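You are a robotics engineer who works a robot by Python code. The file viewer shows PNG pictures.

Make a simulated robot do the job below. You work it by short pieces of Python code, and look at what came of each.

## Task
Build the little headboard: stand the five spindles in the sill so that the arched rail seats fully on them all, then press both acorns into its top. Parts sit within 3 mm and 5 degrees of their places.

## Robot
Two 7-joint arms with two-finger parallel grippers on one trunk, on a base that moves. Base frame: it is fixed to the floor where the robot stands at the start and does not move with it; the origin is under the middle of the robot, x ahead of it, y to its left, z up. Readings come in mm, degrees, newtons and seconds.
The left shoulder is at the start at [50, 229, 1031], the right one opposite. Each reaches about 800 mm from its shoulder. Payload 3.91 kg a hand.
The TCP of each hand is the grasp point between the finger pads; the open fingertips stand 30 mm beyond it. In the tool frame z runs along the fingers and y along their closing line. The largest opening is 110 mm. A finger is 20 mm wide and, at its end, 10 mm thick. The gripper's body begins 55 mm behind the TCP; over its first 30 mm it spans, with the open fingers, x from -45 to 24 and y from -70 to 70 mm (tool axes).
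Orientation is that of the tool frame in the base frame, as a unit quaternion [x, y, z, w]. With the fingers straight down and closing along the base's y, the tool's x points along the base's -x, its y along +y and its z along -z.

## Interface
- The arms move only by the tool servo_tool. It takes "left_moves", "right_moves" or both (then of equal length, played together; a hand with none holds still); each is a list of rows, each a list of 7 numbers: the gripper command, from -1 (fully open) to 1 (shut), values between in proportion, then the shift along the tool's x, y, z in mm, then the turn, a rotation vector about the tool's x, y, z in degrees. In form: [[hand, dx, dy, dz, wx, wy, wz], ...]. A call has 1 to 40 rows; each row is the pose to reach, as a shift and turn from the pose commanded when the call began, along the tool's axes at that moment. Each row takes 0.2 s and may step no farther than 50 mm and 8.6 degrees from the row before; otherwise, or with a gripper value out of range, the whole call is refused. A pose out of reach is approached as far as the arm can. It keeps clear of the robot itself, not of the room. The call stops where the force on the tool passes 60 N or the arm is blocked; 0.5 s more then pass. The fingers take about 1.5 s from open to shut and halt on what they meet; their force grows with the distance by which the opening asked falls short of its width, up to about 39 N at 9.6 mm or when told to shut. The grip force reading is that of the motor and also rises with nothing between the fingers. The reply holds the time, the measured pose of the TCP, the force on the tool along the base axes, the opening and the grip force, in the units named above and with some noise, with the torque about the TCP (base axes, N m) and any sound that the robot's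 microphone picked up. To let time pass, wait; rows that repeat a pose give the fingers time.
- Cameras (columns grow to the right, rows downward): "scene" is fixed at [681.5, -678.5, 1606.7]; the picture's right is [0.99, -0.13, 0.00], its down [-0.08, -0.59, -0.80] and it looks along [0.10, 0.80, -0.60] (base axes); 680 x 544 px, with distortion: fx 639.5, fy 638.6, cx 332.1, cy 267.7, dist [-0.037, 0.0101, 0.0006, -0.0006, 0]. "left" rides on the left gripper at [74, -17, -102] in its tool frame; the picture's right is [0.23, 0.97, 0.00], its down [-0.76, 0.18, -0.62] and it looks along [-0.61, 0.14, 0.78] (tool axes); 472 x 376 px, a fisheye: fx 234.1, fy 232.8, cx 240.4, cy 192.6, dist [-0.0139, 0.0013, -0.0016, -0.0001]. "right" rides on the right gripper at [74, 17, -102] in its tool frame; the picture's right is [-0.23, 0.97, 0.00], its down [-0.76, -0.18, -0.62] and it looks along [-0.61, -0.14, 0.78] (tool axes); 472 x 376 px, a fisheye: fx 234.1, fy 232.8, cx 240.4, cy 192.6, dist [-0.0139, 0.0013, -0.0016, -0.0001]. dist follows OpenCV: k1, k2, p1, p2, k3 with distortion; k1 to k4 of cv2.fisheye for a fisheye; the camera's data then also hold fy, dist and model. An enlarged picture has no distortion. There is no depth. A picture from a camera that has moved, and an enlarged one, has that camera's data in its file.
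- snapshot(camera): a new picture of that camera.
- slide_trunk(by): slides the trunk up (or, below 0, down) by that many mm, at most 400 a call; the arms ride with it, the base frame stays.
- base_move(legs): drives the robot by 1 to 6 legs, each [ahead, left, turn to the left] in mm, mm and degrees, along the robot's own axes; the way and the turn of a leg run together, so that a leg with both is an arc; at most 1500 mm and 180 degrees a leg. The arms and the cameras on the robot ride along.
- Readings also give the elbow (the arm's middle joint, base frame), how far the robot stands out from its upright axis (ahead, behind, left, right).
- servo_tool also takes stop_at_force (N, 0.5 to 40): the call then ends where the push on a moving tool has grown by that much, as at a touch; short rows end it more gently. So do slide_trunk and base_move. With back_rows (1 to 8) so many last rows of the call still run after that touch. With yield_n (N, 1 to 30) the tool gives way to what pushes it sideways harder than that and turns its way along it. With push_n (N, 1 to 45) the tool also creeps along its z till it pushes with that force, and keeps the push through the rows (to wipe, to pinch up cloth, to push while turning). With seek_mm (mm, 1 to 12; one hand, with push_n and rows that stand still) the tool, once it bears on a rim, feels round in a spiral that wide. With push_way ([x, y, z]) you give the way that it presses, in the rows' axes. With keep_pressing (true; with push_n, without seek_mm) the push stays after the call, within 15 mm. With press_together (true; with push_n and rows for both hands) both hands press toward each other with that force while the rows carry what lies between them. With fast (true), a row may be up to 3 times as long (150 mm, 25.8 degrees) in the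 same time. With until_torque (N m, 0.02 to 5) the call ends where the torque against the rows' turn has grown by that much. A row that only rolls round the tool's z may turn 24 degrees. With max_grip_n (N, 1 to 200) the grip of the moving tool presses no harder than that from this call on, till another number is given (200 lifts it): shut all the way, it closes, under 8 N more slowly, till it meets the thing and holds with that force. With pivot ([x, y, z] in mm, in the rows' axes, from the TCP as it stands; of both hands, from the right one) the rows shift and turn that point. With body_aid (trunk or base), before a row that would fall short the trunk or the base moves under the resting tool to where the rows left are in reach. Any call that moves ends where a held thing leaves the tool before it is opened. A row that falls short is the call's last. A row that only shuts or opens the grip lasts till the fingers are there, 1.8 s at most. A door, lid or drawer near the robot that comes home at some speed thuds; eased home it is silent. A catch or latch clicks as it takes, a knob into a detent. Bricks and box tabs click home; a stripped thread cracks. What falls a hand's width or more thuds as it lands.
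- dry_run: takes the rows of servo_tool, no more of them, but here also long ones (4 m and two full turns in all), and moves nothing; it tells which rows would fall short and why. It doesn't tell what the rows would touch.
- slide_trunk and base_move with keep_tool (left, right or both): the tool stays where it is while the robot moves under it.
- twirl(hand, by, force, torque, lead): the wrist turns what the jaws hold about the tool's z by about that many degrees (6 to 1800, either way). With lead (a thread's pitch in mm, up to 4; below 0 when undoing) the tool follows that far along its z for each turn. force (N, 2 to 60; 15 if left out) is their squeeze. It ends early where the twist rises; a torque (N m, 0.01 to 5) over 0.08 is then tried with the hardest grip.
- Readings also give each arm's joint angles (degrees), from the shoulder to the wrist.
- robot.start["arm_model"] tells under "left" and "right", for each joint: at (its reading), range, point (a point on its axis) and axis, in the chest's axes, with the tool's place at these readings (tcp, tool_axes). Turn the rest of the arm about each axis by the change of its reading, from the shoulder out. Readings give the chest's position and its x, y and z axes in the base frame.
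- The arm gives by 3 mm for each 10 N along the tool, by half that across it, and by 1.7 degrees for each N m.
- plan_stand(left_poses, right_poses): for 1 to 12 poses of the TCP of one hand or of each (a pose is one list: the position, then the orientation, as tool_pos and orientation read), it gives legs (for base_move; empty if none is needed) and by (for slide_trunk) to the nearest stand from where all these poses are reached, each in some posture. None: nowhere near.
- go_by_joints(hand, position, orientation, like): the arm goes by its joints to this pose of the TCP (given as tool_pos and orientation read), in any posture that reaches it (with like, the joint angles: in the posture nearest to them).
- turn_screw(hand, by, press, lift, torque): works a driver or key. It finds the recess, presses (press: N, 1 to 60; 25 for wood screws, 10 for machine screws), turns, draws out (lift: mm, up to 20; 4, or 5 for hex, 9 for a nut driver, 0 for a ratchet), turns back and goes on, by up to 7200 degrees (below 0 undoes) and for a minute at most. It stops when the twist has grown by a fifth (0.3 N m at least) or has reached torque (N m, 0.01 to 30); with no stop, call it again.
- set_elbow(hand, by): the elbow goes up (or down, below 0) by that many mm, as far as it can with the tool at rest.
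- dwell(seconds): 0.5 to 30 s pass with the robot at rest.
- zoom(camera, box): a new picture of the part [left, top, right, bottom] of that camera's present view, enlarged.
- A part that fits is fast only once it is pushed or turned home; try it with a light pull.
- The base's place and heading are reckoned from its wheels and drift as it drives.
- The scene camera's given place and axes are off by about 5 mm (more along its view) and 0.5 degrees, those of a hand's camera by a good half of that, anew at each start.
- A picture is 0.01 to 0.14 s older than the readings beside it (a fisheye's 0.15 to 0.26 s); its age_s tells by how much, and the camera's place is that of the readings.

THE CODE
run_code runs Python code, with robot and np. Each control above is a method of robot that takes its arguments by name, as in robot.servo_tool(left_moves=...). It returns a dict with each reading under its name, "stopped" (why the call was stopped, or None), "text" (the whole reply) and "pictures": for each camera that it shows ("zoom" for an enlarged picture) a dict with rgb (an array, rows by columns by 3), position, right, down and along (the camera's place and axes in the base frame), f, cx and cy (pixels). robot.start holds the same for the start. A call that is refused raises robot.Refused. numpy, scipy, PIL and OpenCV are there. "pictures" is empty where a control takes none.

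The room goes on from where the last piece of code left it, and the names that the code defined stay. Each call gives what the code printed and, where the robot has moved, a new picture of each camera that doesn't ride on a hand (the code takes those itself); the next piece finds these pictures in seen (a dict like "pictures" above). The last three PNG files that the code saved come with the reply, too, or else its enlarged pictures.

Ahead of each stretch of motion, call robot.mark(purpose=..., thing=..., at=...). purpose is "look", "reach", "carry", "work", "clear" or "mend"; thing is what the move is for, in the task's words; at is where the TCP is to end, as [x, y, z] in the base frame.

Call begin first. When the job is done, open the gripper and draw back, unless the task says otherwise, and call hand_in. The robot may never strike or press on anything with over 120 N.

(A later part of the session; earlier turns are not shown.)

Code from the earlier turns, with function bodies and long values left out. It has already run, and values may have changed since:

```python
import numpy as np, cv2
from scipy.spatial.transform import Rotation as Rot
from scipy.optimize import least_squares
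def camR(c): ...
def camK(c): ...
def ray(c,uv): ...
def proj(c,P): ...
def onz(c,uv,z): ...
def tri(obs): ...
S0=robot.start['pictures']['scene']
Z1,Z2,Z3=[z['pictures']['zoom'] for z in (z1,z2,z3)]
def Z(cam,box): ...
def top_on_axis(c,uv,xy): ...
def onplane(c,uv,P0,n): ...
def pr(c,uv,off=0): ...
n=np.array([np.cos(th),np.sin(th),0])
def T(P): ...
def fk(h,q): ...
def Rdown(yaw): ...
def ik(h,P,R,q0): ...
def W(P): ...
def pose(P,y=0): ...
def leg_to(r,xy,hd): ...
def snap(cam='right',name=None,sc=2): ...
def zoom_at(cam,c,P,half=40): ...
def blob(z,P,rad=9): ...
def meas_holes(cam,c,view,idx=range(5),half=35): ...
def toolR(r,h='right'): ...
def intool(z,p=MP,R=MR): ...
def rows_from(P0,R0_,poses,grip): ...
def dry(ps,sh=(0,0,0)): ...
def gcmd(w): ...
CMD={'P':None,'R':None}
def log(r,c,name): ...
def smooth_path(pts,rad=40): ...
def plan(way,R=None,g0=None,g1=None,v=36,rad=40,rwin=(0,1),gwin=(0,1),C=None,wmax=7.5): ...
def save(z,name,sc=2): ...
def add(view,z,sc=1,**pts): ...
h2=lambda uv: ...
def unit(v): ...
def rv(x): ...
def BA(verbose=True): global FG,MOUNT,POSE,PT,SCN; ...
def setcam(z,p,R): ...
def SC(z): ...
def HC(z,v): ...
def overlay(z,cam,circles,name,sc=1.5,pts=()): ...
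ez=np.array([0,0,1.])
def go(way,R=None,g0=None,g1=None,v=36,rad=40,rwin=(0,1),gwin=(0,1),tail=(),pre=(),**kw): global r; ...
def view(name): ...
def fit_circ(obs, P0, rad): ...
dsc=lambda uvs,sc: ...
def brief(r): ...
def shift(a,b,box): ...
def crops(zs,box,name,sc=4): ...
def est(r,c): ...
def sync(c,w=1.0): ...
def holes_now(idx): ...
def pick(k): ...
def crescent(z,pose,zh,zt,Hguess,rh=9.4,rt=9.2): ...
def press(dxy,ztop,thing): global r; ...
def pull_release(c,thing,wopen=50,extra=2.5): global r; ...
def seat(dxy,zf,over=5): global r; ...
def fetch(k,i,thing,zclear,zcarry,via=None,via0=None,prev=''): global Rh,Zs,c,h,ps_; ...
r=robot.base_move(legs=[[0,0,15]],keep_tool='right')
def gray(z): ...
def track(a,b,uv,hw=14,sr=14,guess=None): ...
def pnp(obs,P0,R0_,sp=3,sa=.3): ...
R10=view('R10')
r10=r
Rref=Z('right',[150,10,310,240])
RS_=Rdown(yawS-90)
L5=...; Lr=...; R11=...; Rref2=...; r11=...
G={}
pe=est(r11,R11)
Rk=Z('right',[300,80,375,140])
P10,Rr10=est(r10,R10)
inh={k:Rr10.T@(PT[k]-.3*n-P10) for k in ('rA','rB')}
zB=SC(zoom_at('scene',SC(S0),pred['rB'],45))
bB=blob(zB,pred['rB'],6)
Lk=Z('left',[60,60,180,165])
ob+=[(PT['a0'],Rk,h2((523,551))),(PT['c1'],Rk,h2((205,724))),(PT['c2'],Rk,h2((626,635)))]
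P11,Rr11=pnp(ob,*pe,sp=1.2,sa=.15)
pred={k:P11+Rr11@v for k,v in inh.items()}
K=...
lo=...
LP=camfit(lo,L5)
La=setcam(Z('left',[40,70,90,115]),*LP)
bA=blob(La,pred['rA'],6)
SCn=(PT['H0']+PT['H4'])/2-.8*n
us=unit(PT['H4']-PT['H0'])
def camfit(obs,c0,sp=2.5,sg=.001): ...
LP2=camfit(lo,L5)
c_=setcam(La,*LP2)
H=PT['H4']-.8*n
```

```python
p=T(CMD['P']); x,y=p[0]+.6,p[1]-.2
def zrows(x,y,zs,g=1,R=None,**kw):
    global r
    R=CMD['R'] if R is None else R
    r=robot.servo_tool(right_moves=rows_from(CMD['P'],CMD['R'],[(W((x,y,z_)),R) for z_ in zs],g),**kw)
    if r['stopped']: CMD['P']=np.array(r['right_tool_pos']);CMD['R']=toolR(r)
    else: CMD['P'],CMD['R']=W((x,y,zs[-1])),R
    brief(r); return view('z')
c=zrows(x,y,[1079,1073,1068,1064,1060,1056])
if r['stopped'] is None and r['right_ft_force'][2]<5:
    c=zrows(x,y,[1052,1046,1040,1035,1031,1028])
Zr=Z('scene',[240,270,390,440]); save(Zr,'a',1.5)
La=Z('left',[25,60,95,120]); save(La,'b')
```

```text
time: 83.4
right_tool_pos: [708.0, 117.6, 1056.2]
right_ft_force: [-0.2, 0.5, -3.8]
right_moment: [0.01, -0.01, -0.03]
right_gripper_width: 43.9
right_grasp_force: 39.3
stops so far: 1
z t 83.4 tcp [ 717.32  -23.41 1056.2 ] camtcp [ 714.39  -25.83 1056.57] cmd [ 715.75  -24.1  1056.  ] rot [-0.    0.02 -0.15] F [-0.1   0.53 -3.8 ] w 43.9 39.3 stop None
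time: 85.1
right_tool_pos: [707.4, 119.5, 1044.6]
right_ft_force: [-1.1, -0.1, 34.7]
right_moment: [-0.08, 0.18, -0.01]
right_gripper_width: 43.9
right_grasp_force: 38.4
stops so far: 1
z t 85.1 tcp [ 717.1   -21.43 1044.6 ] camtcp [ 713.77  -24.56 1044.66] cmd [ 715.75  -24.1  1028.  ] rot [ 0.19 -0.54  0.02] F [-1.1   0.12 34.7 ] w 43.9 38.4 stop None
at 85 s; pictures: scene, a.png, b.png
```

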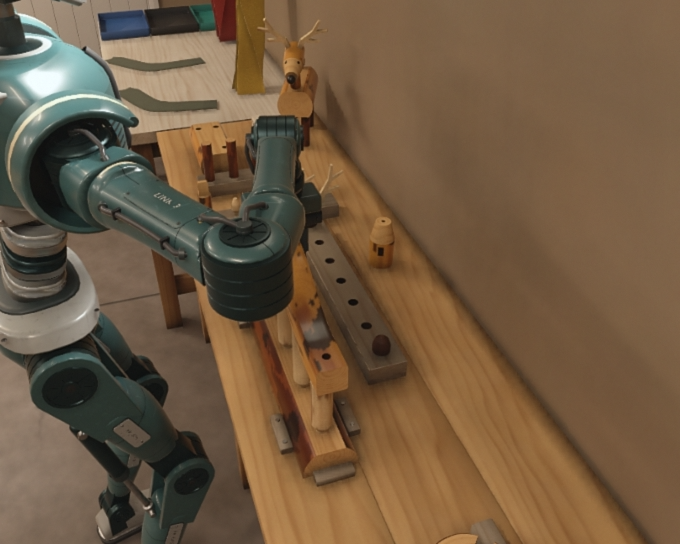

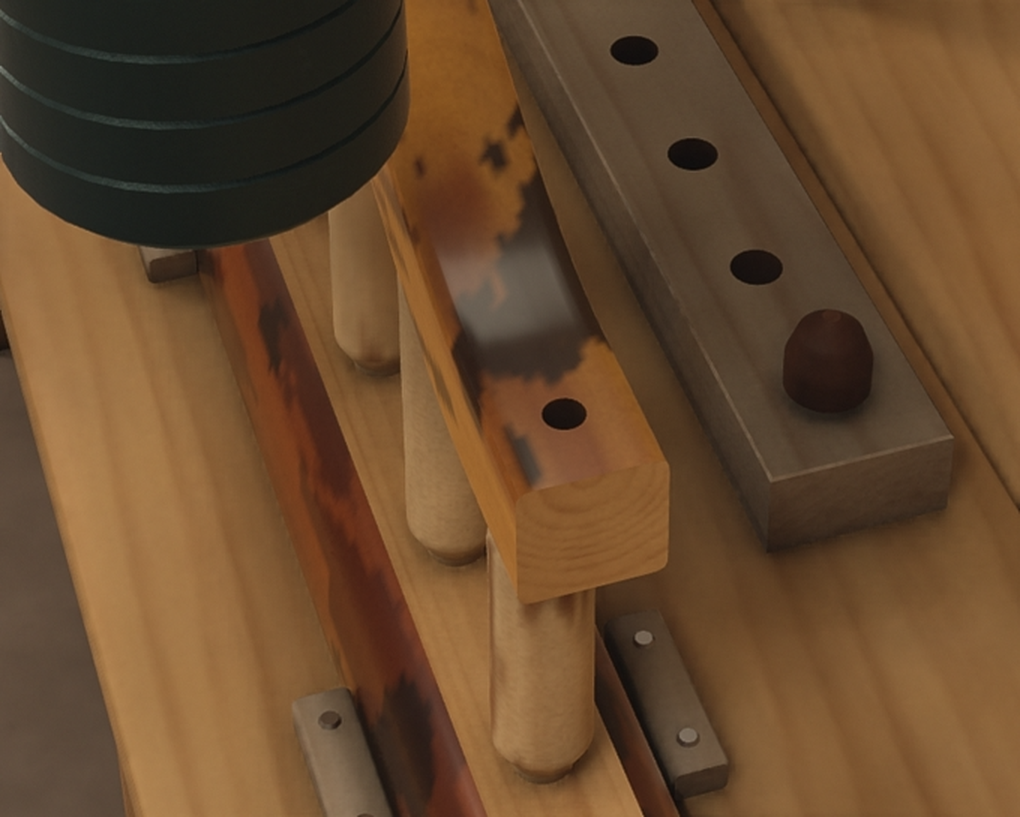

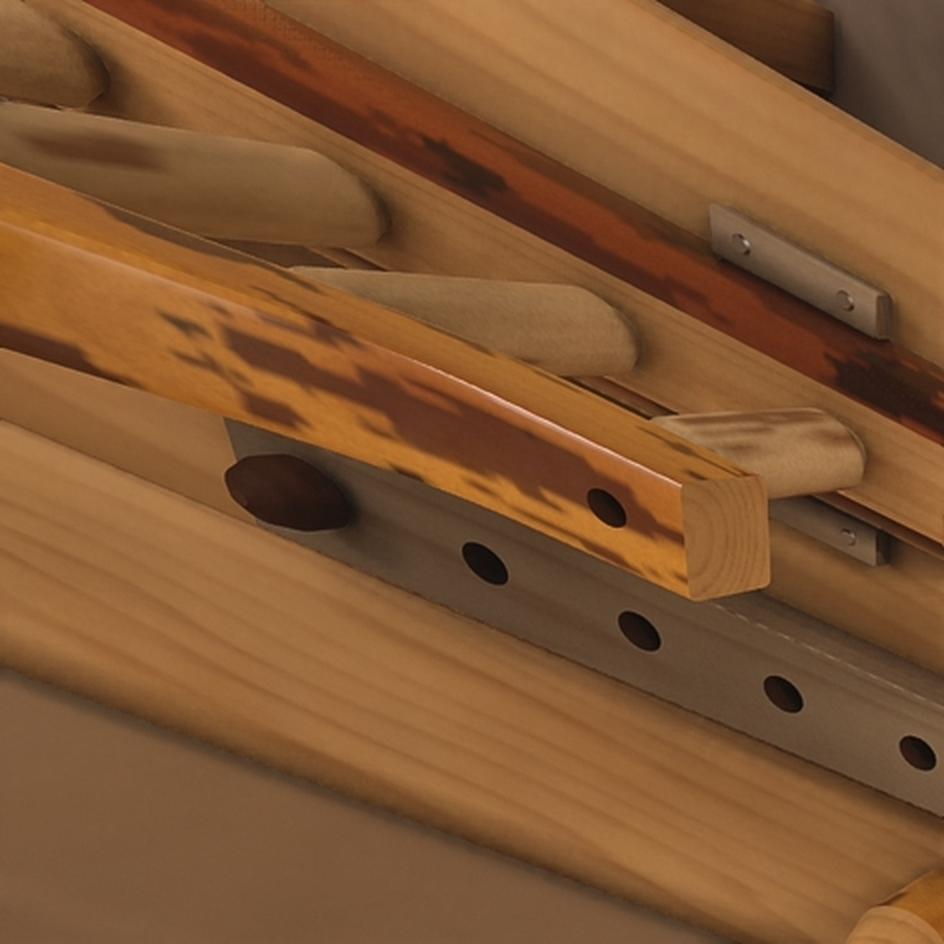

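```python
def railstate():
    global zB,La
    PB=SCn-210.2*us; PA=SCn+210.2*us
    zB=SC(zoom_at('scene',SC(S0),np.r_[PB[:2],1000],45)); b=blob(zB,np.r_[PB[:2],1012],6)
    if b is not None: print('rB',T(top_on_axis(zB,b[0],PB[:2])))
    z=Z('right',[150,10,310,240])
    for uv,hw,zz in (((288,431.5),25,-21.7),((237.7,166.2),30,-5)):
        q,s_=track(Rref,z,uv,hw,25); ct=setcam(z,*MOUNT); P0=onz(ct,uv,zz); d=ray(ct,q); t=(P0[0]-ct['position'][0])/d[0]; print('slip',q-uv,round(float(s_),2),P0,ct['position']+t*d-P0)
railstate()
print('rA',T(top_on_axis(setcam(La,*LP2),h2((607,508)),(SCn+210.2*us)[:2])))
c_=SC(Zr); P0=SCn-235*us
for uv in [(517,495),(530,491),(660,461),(669,470),(518,592),(526,603),(662,570),(667,562)]: print(uv,T(onplane(c_,dsc([uv],1.5)[0],P0,us)))
Zb0=Z('scene',[270,320,360,440]); save(Zb0,'a',1.5)
```

```text
rB [ 717.39 -233.6  1015.21]
slip [-5.61  2.86] 0.76 [ -4.64   7.96 -21.7 ] [ 0.   -1.81 -0.82]
slip [-0.06  3.73] 1.0 [64.48  9.84 -5.  ] [ 0.    0.26 -6.35]
rA [ 716.07  188.36 1017.12]
(517, 495) [ 696.35 -258.61 1014.95]
(530, 491) [ 700.   -258.57 1015.3 ]
(660, 461) [ 736.97 -258.23 1014.93]
(669, 470) [ 739.67 -258.21 1010.62]
(518, 592) [ 696.4  -258.61  976.9 ]
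(526, 603) [ 698.69 -258.59  971.66]
(662, 570) [ 738.58 -258.22  971.36]
(667, 562) [ 740.   -258.21  974.14]
at 85 s; pictures: a.png
```

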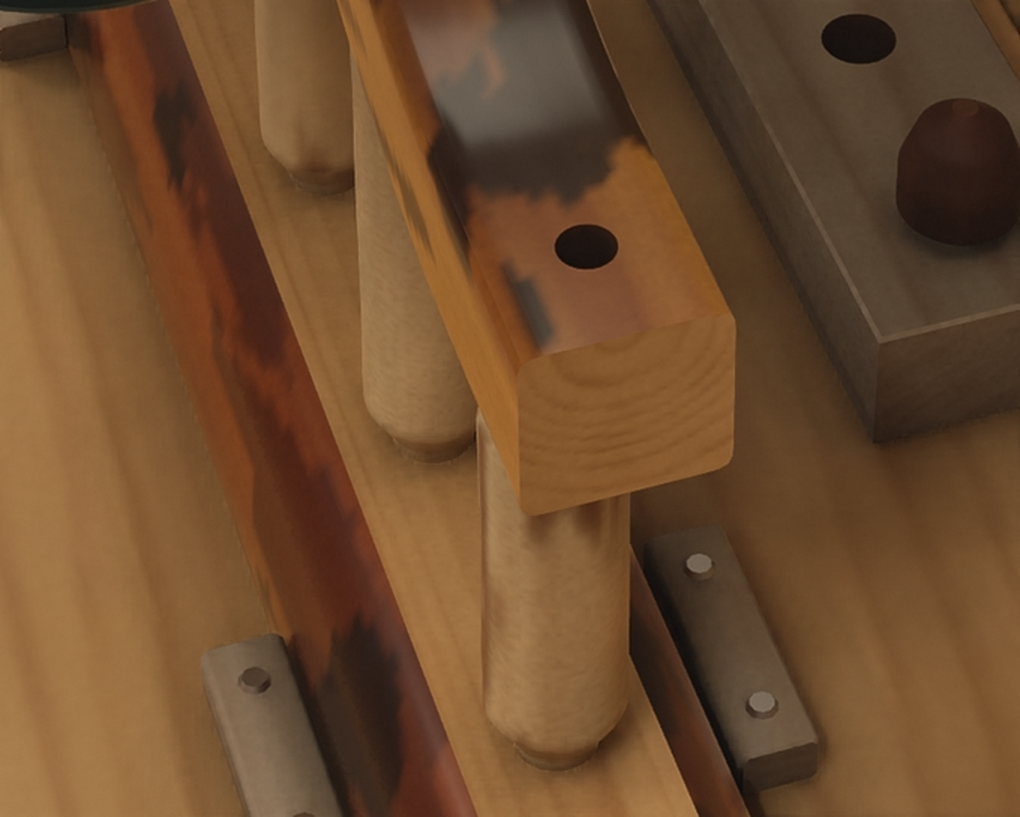

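```python
robot.mark(purpose='work',thing='arched rail',at=list(W((715.3,-23.5,1016))))
g=gcmd(54)
c=zrows(x,y,[1036,1042,1040,1032,1022,1015,1009,1003,998,995],g=[1,g,g,g,g,g,g,g,g,g])
PB=SCn-210.2*us
zB=SC(zoom_at('scene',SC(S0),np.r_[PB[:2],1000],45)); b=blob(zB,np.r_[PB[:2],1012],6)
if b is not None: print('rB',T(top_on_axis(zB,b[0],PB[:2])))
La2=Z('left',[25,60,95,120]); print(track(La,La2,h2((607,508))),h2((607,508))); save(La2,'b')
Zb1=Z('scene',[270,320,360,440]); save(Zb1,'a',1.5)
```

```text
time: 87.4
right_tool_pos: [706.0, 119.4, 1013.6]
right_ft_force: [-0.4, -2.7, 50.9]
right_moment: [-0.18, 0.31, -0.03]
right_gripper_width: 53.9
right_grasp_force: 0.1
stops so far: 1
z t 87.4 tcp [ 715.71  -21.25 1013.6 ] camtcp [ 714.3   -23.97 1014.04] cmd [715.75 -24.1  995.  ] rot [ 0.12 -0.55 -0.07] F [-0.92 -2.57 50.9 ] w 53.9 0.1 stop None
rB [ 717.56 -233.66 1016.4 ]
(array([304.98, 253.7 ]), np.float32(0.9969663)) [303.25 253.75]
at 87 s; pictures: scene, b.png, a.png
```

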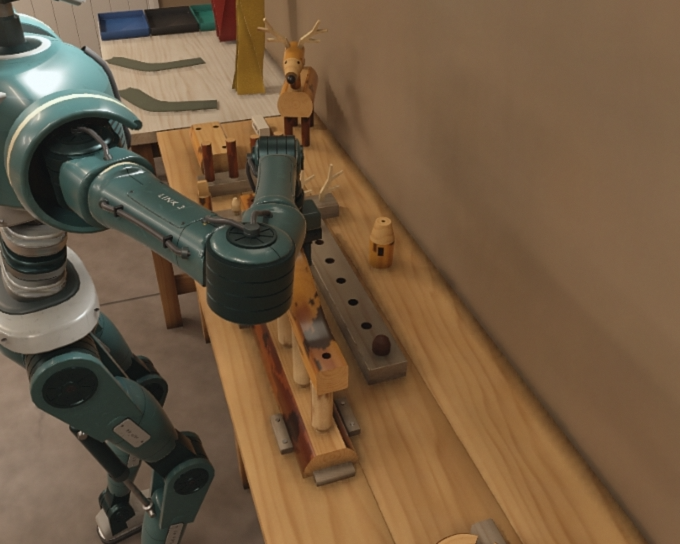

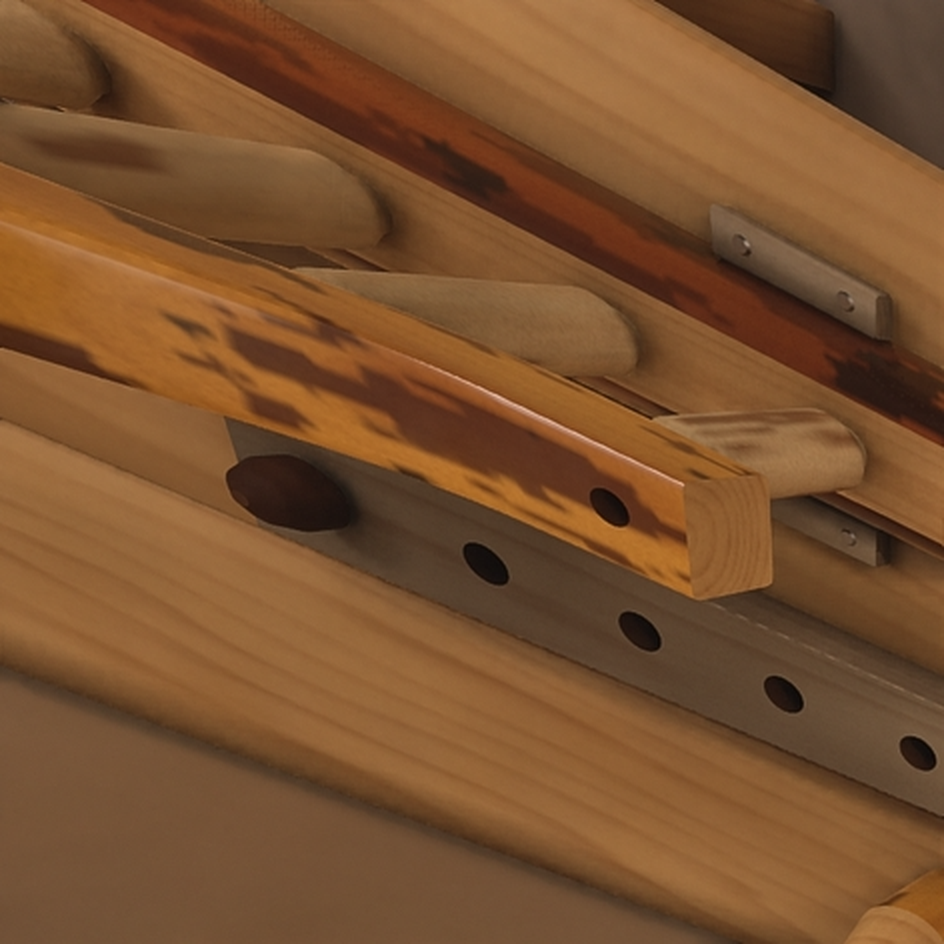

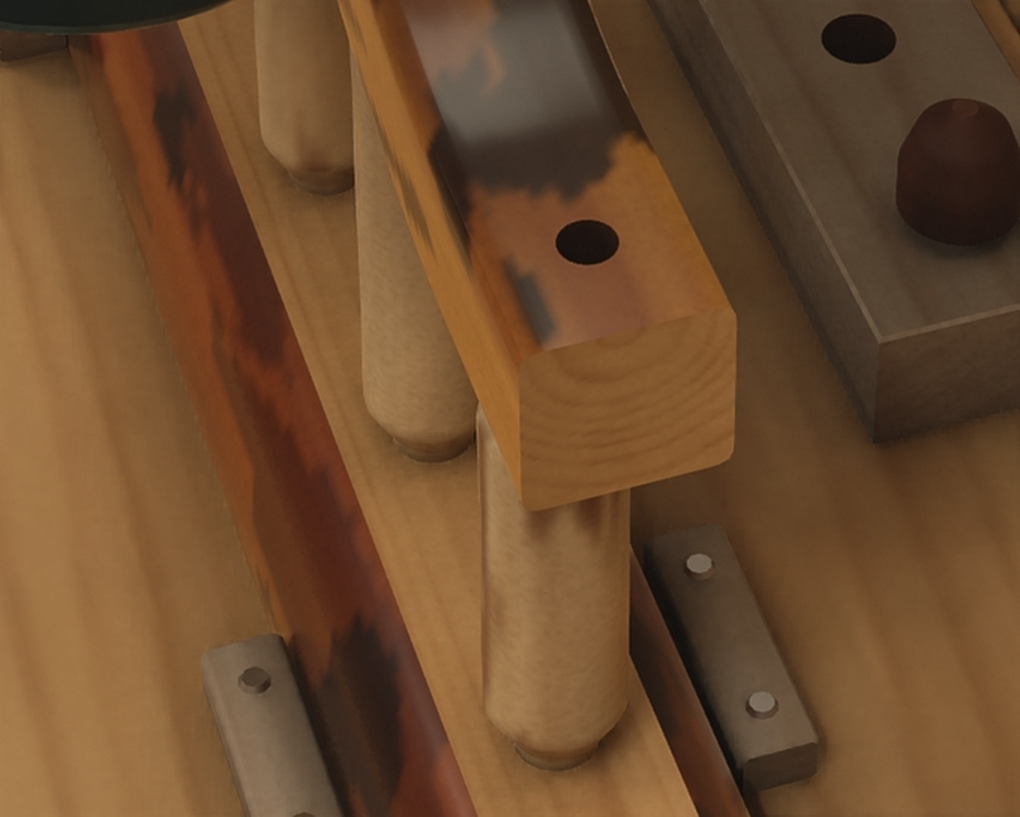

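```python
a=T(PT['a0'])
way=[(x,y,1122),(a[0]-.5,a[1],1095),(a[0]-.5,a[1],870.5)]
rows,_=plan(way,R=RS_,g0=gcmd(54),v=40,rad=[22,60]); t=robot.dry_run(right_moves=rows)['text']; print(len(rows),t)
print(np.array([T(CMD['P']+CMD['R']@np.array(w_[1:4])) for w_ in rows]))
robot.mark(purpose='reach',thing='acorn',at=list(W((a[0],a[1],870.5))))
if t.startswith('every'):
    go(way,R=RS_,g0=gcmd(54),v=40,rad=[22,60])
    c=view('a0'); sync(c,.3); print(T(r['right_elbow']))
    e=T(est(r,c)[0])
    if r['stopped'] is None and np.abs(e-[a[0],a[1],870.5]).max()<2.5 and np.linalg.norm(r['right_ft_force'])<3:
        r=robot.servo_tool(right_moves=[[1,0,0,0,0,0,0]]); c=view('ga0'); pa0=est(r,c)
snap('right')
zB=SC(zoom_at('scene',SC(S0),np.r_[PB[:2],1000],45)); b=blob(zB,np.r_[PB[:2],1012],6)
if b is not None: print('rB',T(top_on_axis(zB,b[0],PB[:2])))
Zs=zoom_at('scene',SC(S0),PT['a0'],45); save(Zs,'a',1.5)
```

```text
15 every row is in reach
[[ 715.75  -24.1  1004.33]
 [ 715.75  -24.1  1032.31]
 [ 715.75  -24.1  1069.62]
 [ 716.38  -24.34 1106.89]
 [ 745.52  -35.19 1116.63]
 [ 780.    -48.03 1110.41]
 [ 814.43  -60.86 1103.97]
 [ 845.79  -72.54 1088.49]
 [ 863.14  -79.   1056.88]
 [ 865.42  -79.85 1019.75]
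 [ 865.42  -79.85  982.44]
 [ 865.42  -79.85  945.12]
 [ 865.42  -79.85  907.81]
 [ 865.42  -79.85  879.83]
 [ 865.42  -79.85  870.5 ]]
a0 t 90.8 tcp [865.3  -78.98 870.4 ] camtcp [864.27 -81.01 870.31] cmd [865.42 -79.85 870.5 ] rot [-0.16 -0.01 -0.16] F [ 0.71 -0.55  0.5 ] w 53.9 0.1 stop None
est [864.81 -79.93 870.3 ] tilt [ -0.06  -0.07 -89.58]
[ 670.04 -262.58 1194.4 ]
ga0 t 91.6 tcp [867.77 -79.88 871.4 ] camtcp [864.99 -80.9  871.22] cmd [865.24 -79.87 870.44] rot [0.05 0.18 0.  ] F [ 0.88 -0.18 -0.2 ] w 30.6 39.1 stop None
rB [ 718.2  -233.86 1014.26]
at 92 s; pictures: scene, right.png, a.png
```

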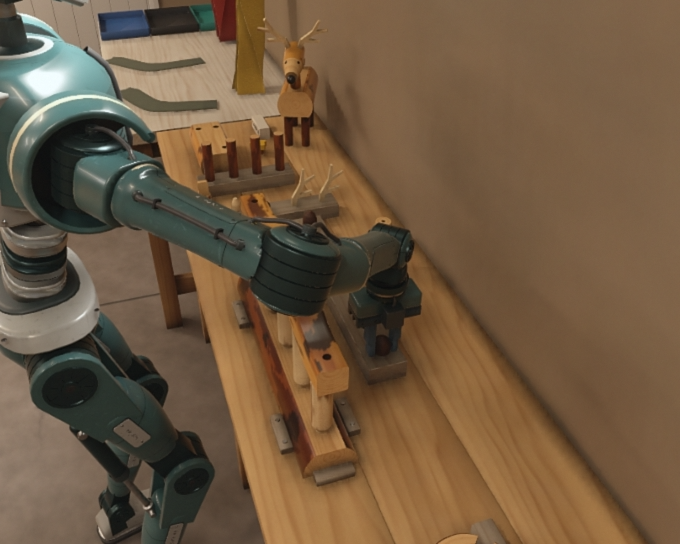

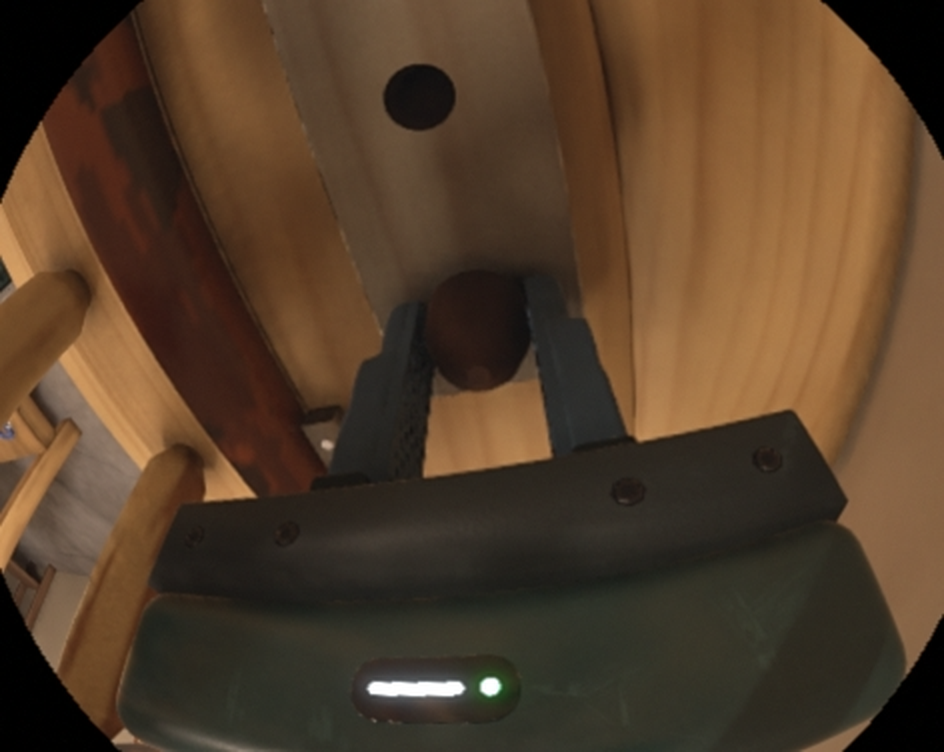

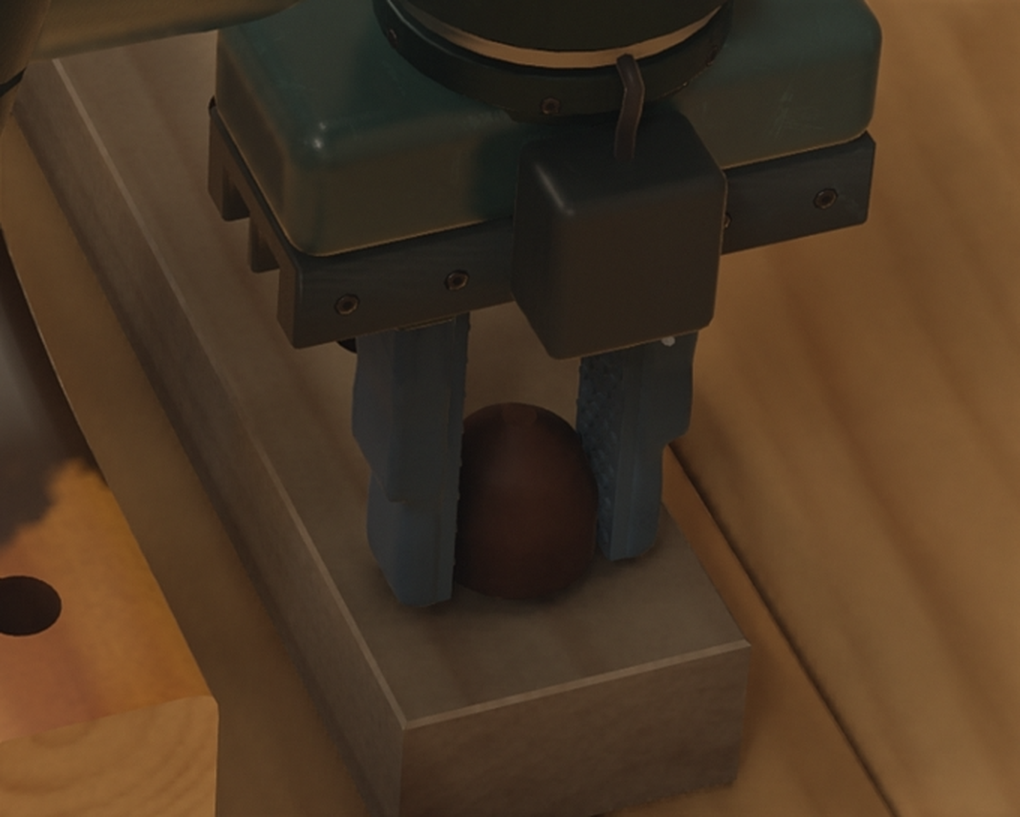

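```python
Rac0=Z('right',[195,120,285,210])
p=T(CMD['P'])
robot.mark(purpose='carry',thing='acorn',at=list(W((718,-234.3,1050))))
go([(p[0],p[1],1040),(765,-185,1112),(717.6,-234.3,1108),(717.6,-234.3,1090)],R=RS_,g0=1,v=40,rad=[70,35,16],tail=[1,1])
c=view('hovA'); sync(c,.3); ps_=est(r,c)
Zs=SC(zoom_at('scene',SC(S0),W((718,-234,1035)),45)); save(Zs,'a',1.5)
Rh=Z('right',[190,95,290,205]); save(Rh,'b'); snap('right')
```

```text
hovA t 94.5 tcp [ 716.73 -234.08 1091.7 ] camtcp [ 716.32 -235.44 1090.59] cmd [ 717.6 -234.3 1090. ] rot [-0.05  0.04  0.  ] F [-0.43 -1.14 -1.3 ] w 30.6 39.6 stop None
est [ 716.53 -234.73 1091.12] tilt [ -0.04  -0.   -89.5 ]
at 95 s; pictures: scene, a.png, b.png, right.png
```

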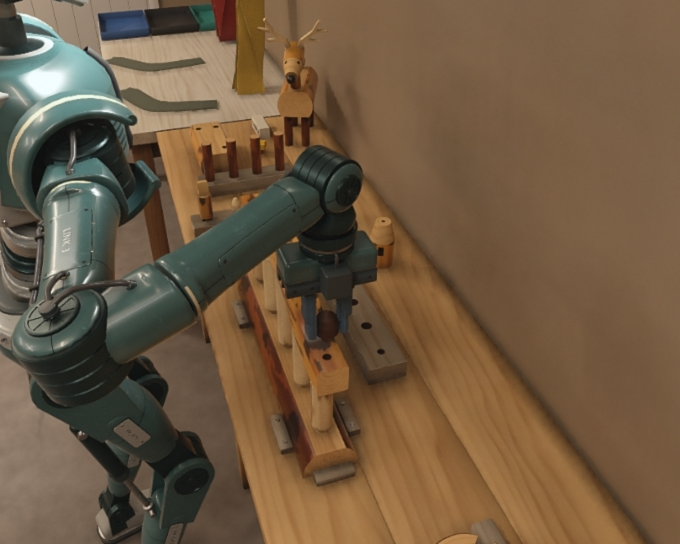

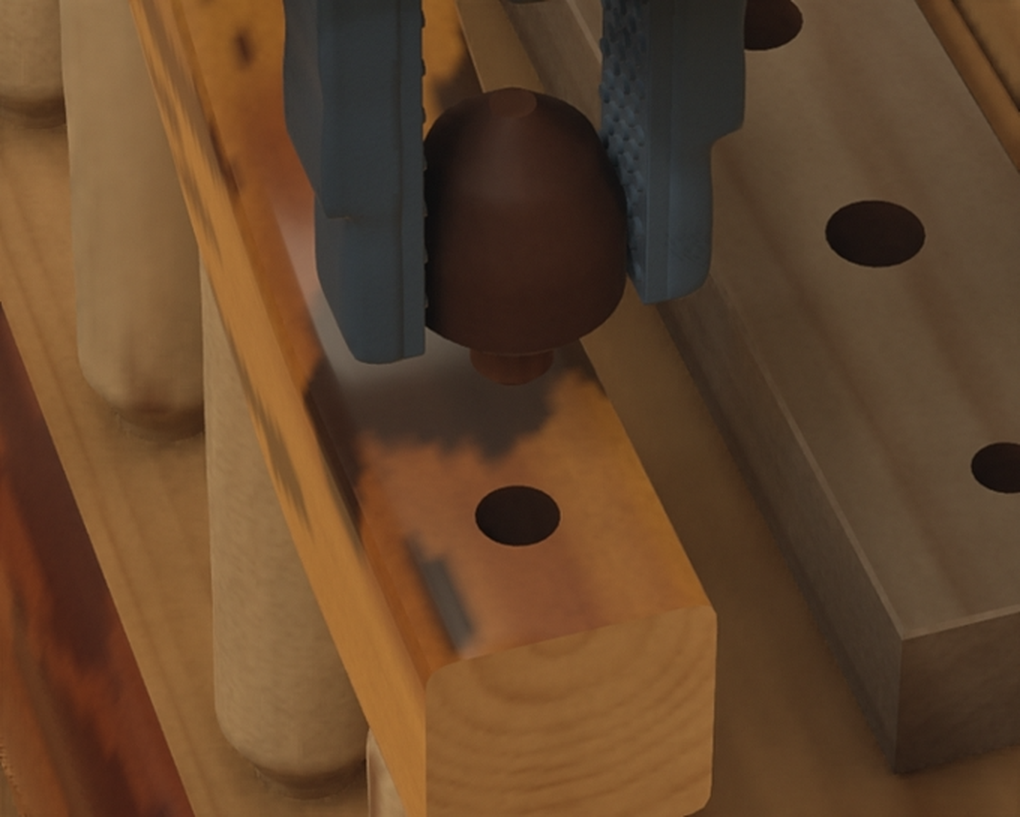

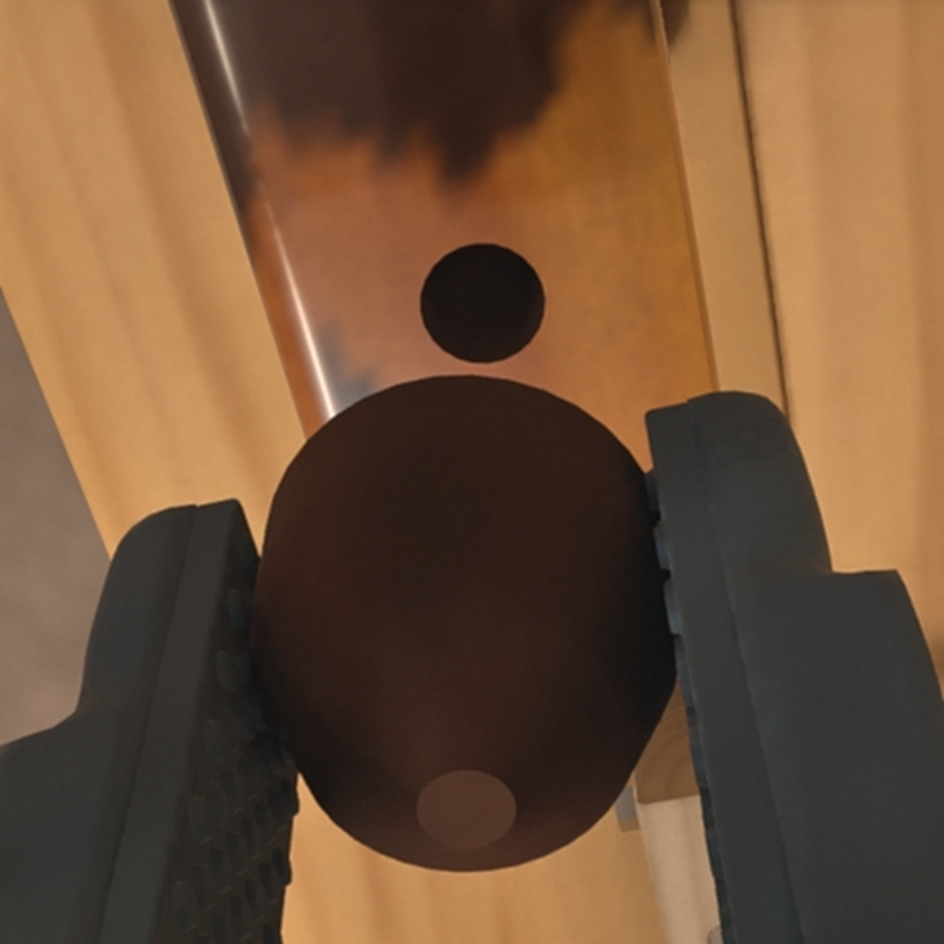

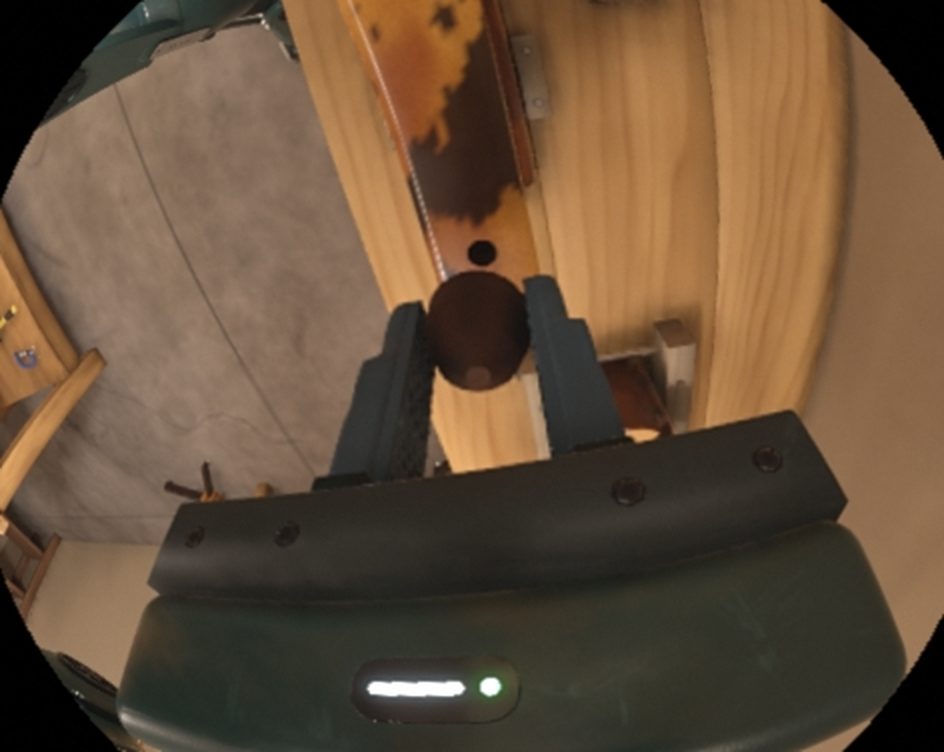

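```python
hc=HC(Rh,ps_); d15=lambda uv:dsc([uv],1.5)[0]
Hh,e1=tri([(Zs,d15((517.5,515.7))),(hc,h2((482.5,303)))]); At,e2=tri([(Zs,d15((513,102))),(hc,h2((466,809)))])
print(T(Hh),e1,T(At),e2,T(Hh-At))
print('hand only',T(onz(hc,h2((482.5,303)),1015.2)),T(onz(hc,h2((466,809)),ps_[0][2]+3)))
pts=[d15(uv) for uv in [(471,357),(482,376),(511,385),(540,376),(553,355)]]
s=least_squares(lambda v:[np.linalg.norm(onz(Zs,uv,v[1])[:2]-(At+v[0]*n)[:2])-v[2] for uv in pts],[0,1042,5.8]); print(s.x,s.fun)
overlay(Zs,Zs,[(At,3),(At-17*ez,15.8),(At-31*ez,15.8),(np.r_[At[:2],s.x[1]],s.x[2]),(Hh,6)],'a')
overlay(Rh,hc,[(At,3),(At-17*ez,15.8),(At-31*ez,15.8),(np.r_[At[:2],s.x[1]],s.x[2]),(Hh,6)],'b',2)
```

```text
[ 718.58 -233.23 1013.53] [0.1, 0.1] [ 716.8  -234.26 1094.32] [0.4, 0.4] [  1.78   1.03 -80.79]
hand only [ 718.8  -232.57 1015.2 ] [ 716.43 -234.3  1094.12]
[   0.34 1046.6     5.83] [-0.04  0.02  0.07 -0.12  0.06]
at 95 s; pictures: a.png, b.png
```

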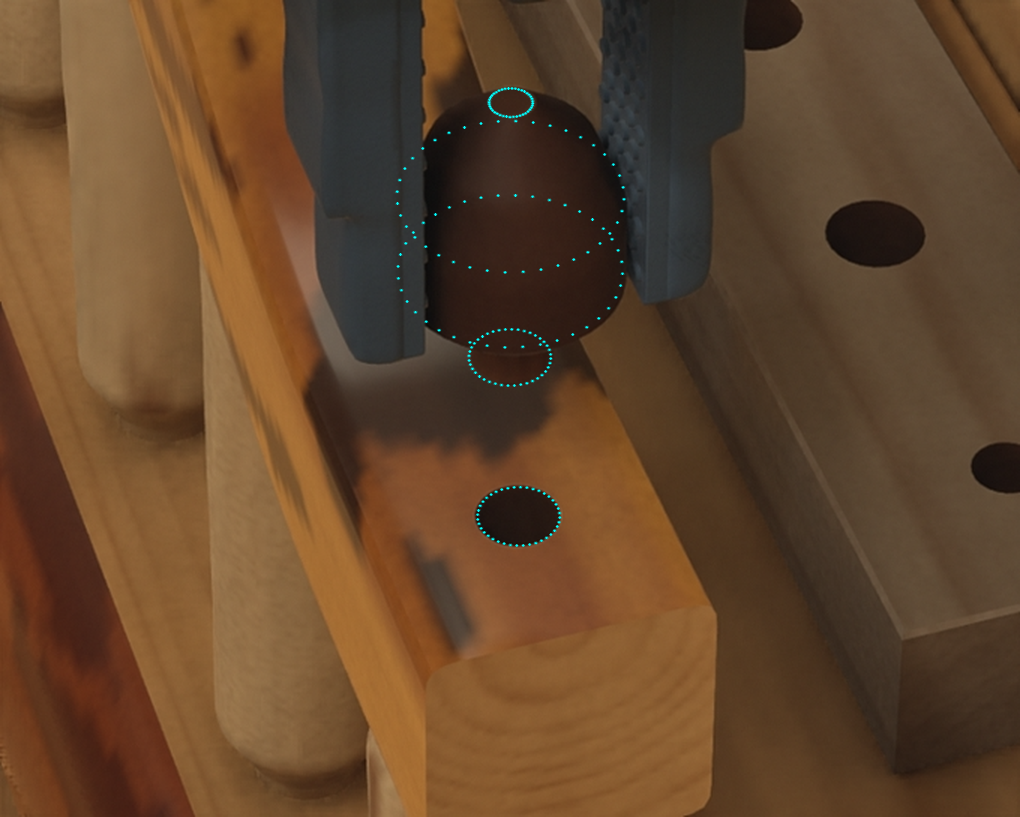

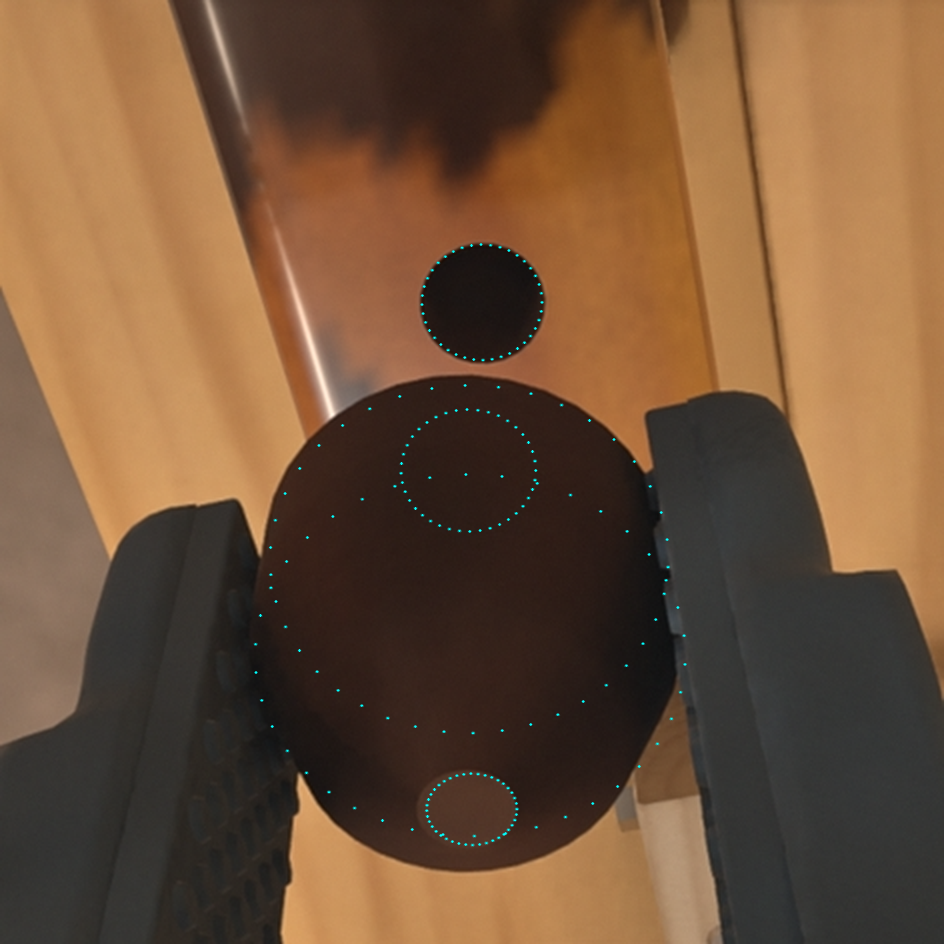

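```python
La3=Z('left',[25,60,95,120]); print('rA px',track(La,La3,h2((607,508))))
p=T(CMD['P']); x,y=p[0]+1.7,p[1]+1.1
c=zrows(x,y,[1086,1077,1068,1062,1057,1053])
def acornstate(Hh):
    global Zs
    Zs=SC(zoom_at('scene',SC(S0),Hh+20*ez,45)); At=Hh+37.7*ez
    overlay(Zs,Zs,[(At,3),(At-31*ez,15.8)],'a')
    z=Z('right',[190,95,290,205]); print('in hand',track(Rh,z,h2((466,809)),32,20),h2((466,809))); save(z,'b',1.5)
acornstate(Hh)
```

```text
rA px (array([301.23, 250.02]), np.float32(0.99597424))
time: 96.1
right_tool_pos: [752.9, -88.4, 1052.1]
right_ft_force: [-0.7, 0.5, -0.7]
right_moment: [-0.03, -0.01, 0.01]
right_gripper_width: 30.6
right_grasp_force: 38.9
stops so far: 1
z t 96.1 tcp [ 720.98 -234.21 1052.1 ] camtcp [ 719.56 -235.91 1052.37] cmd [ 718.98 -233.33 1053.  ] rot [-0.11  0.07 -0.14] F [-0.59  0.63 -0.7 ] w 30.6 38.9 stop None
in hand (array([232.84, 404.21]), np.float32(0.99634576)) [232.75 404.25]
at 96 s; pictures: scene, a.png, b.png
```

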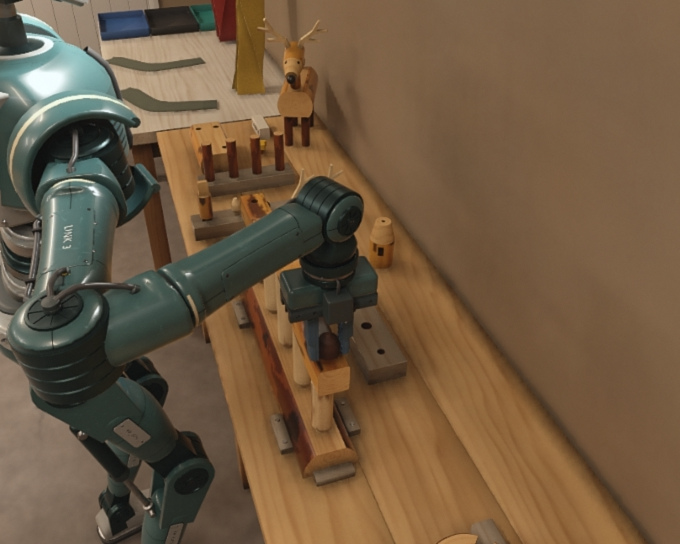

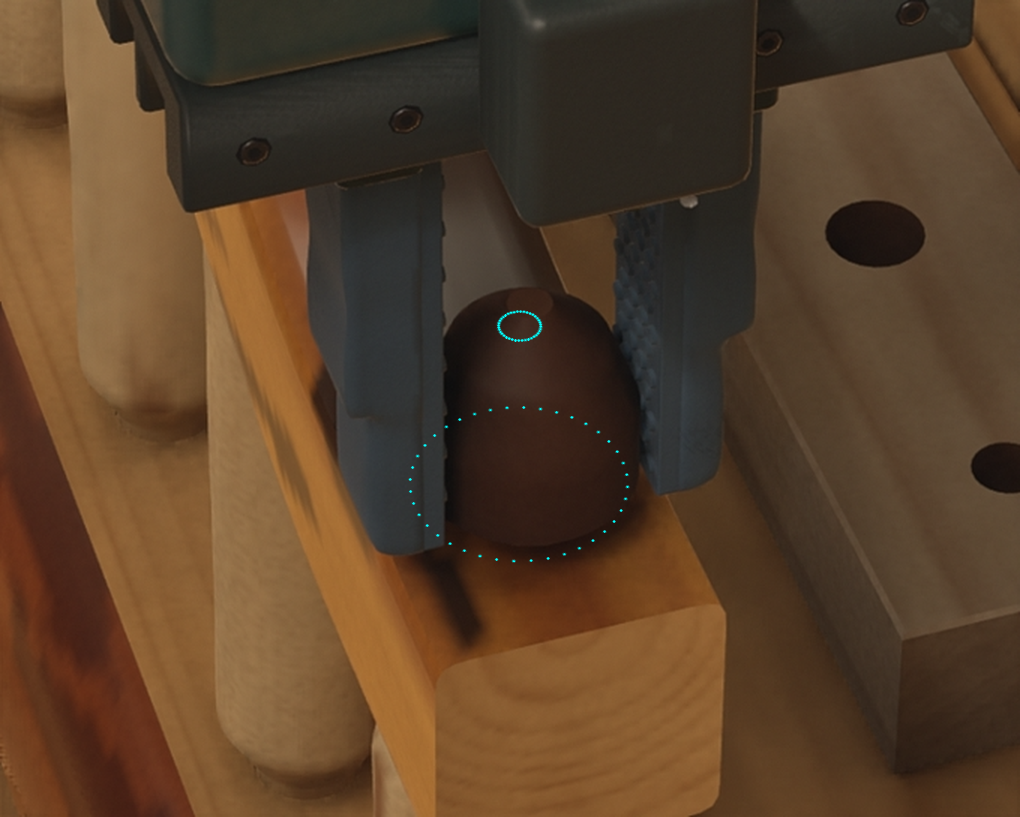

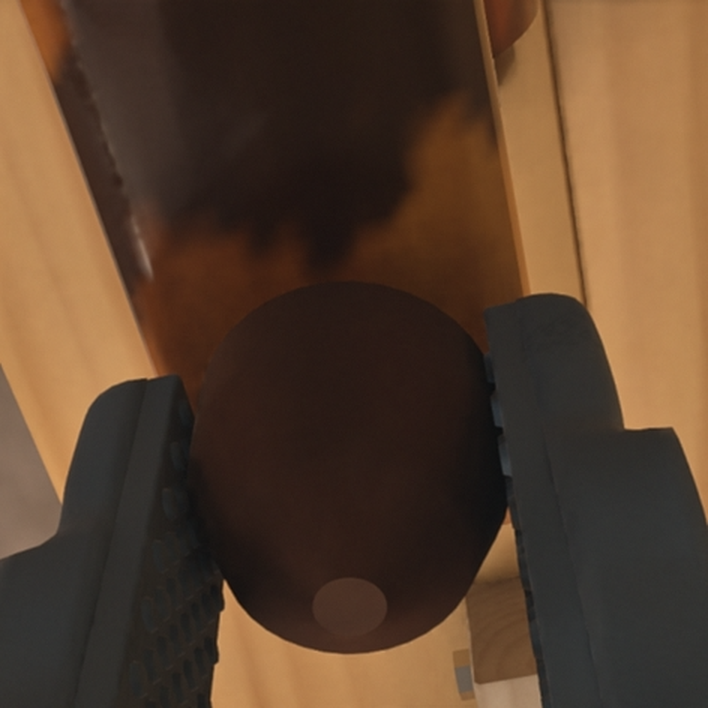

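```python
robot.mark(purpose='work',thing='acorn',at=list(W((718.5,-233.3,1048))))
x-=1.3
c=zrows(x,y,[1050,1046,1042,1038,1035])
acornstate(Hh)
La4=Z('left',[25,60,95,120]); print('rA px',track(La,La4,h2((607,508))))
```

```text
time: 97.3
right_tool_pos: [751.9, -86.9, 1047.7]
right_ft_force: [-0.4, -0.1, 29.0]
right_moment: [-0.03, 0.1, -0.01]
right_gripper_width: 30.6
right_grasp_force: 39.0
heard: snap
stops so far: 1
z t 97.3 tcp [ 720.3  -232.55 1047.7 ] camtcp [ 718.7  -233.8  1047.47] cmd [ 717.68 -233.33 1035.  ] rot [ 0.02 -0.45 -0.01] F [-0.41 -0.02 29.  ] w 30.6 39.0 stop None
in hand (array([232.94, 404.26]), np.float32(0.996216)) [232.75 404.25]
rA px (array([301.86, 252.04]), np.float32(0.997146))
at 97 s; pictures: scene, a.png, b.png
```

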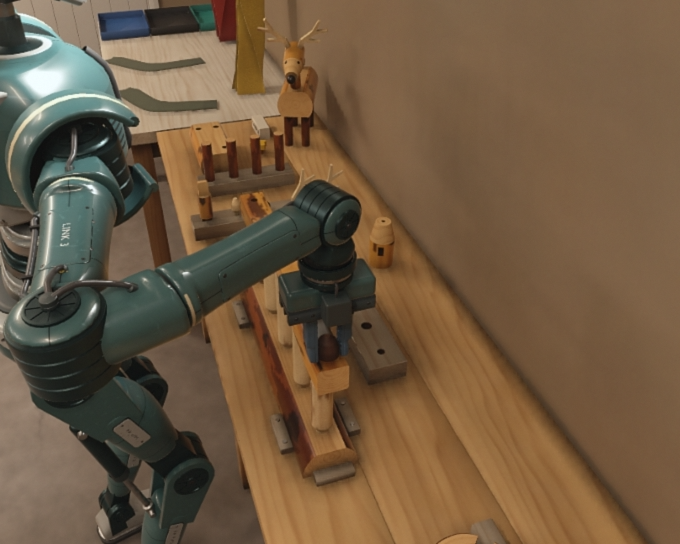

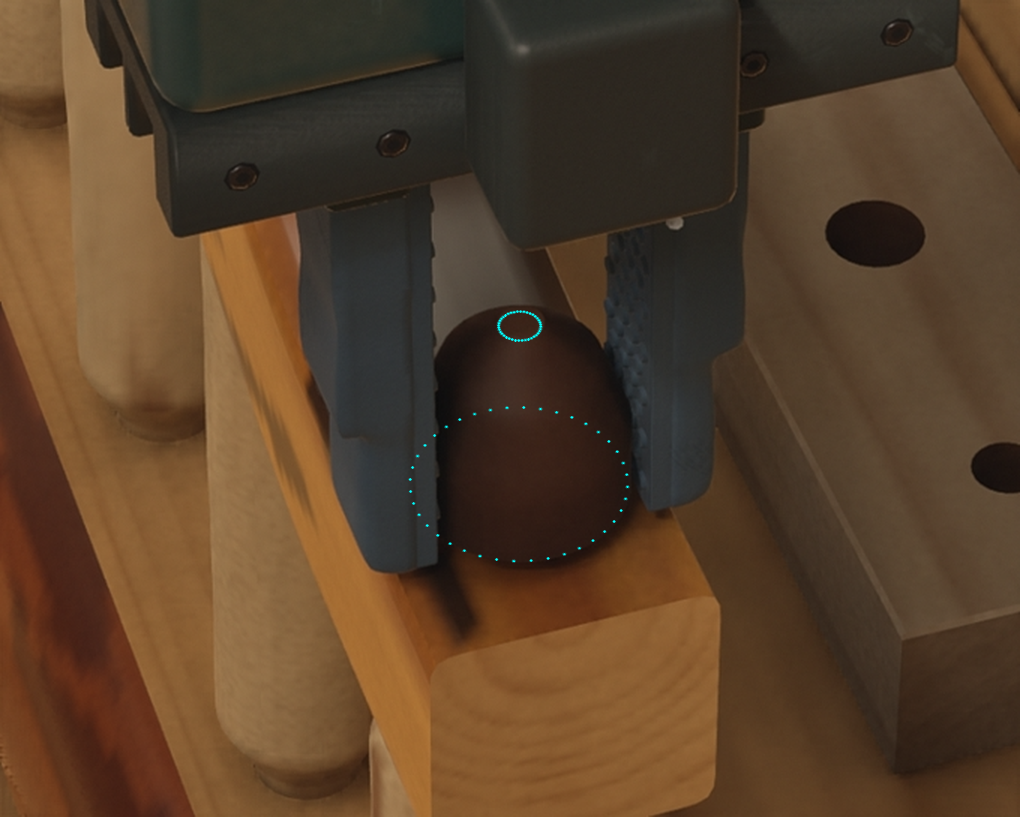

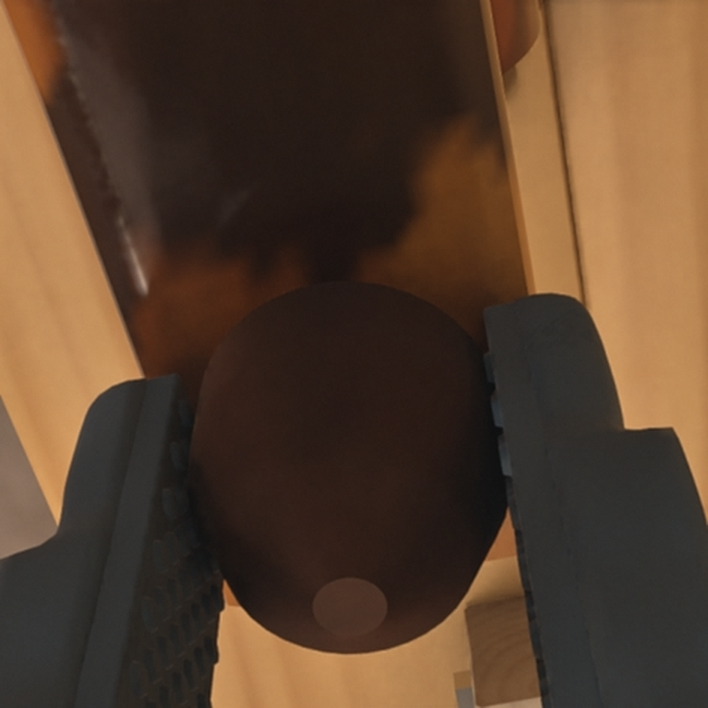

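```python
Rp0=Z('right',[195,60,295,170]); Zp0=Zs
c=zrows(x+.8,y,[1040,1047,1051.5]); 
Rp1=Z('right',[195,60,295,170]); acornstate(Hh)
print('scene shift acorn',track(Zp0,Zs,d15((522,320)),25,25)[0]-d15((522,320)),'rail',track(Zp0,Zs,d15((700,610)),25,25)[0]-d15((700,610)))
```

```text
time: 98.3
right_tool_pos: [751.6, -86.1, 1051.8]
right_ft_force: [-0.6, 0.0, -3.1]
right_moment: [-0.14, -0.06, 0.04]
right_gripper_width: 30.6
right_grasp_force: 39.4
stops so far: 1
z t 98.3 tcp [ 720.16 -231.7  1051.8 ] camtcp [ 718.86 -233.62 1051.03] cmd [ 718.48 -233.33 1051.5 ] rot [-0.38  0.09 -0.14] F [-0.59  0.12 -3.1 ] w 30.6 39.4 stop None
in hand (array([233.83, 405.09]), np.float32(0.9934816)) [232.75 404.25]
scene shift acorn [ -2.2 -10.3] rail [-1.56 -9.3 ]
at 98 s; pictures: scene, a.png, b.png
```

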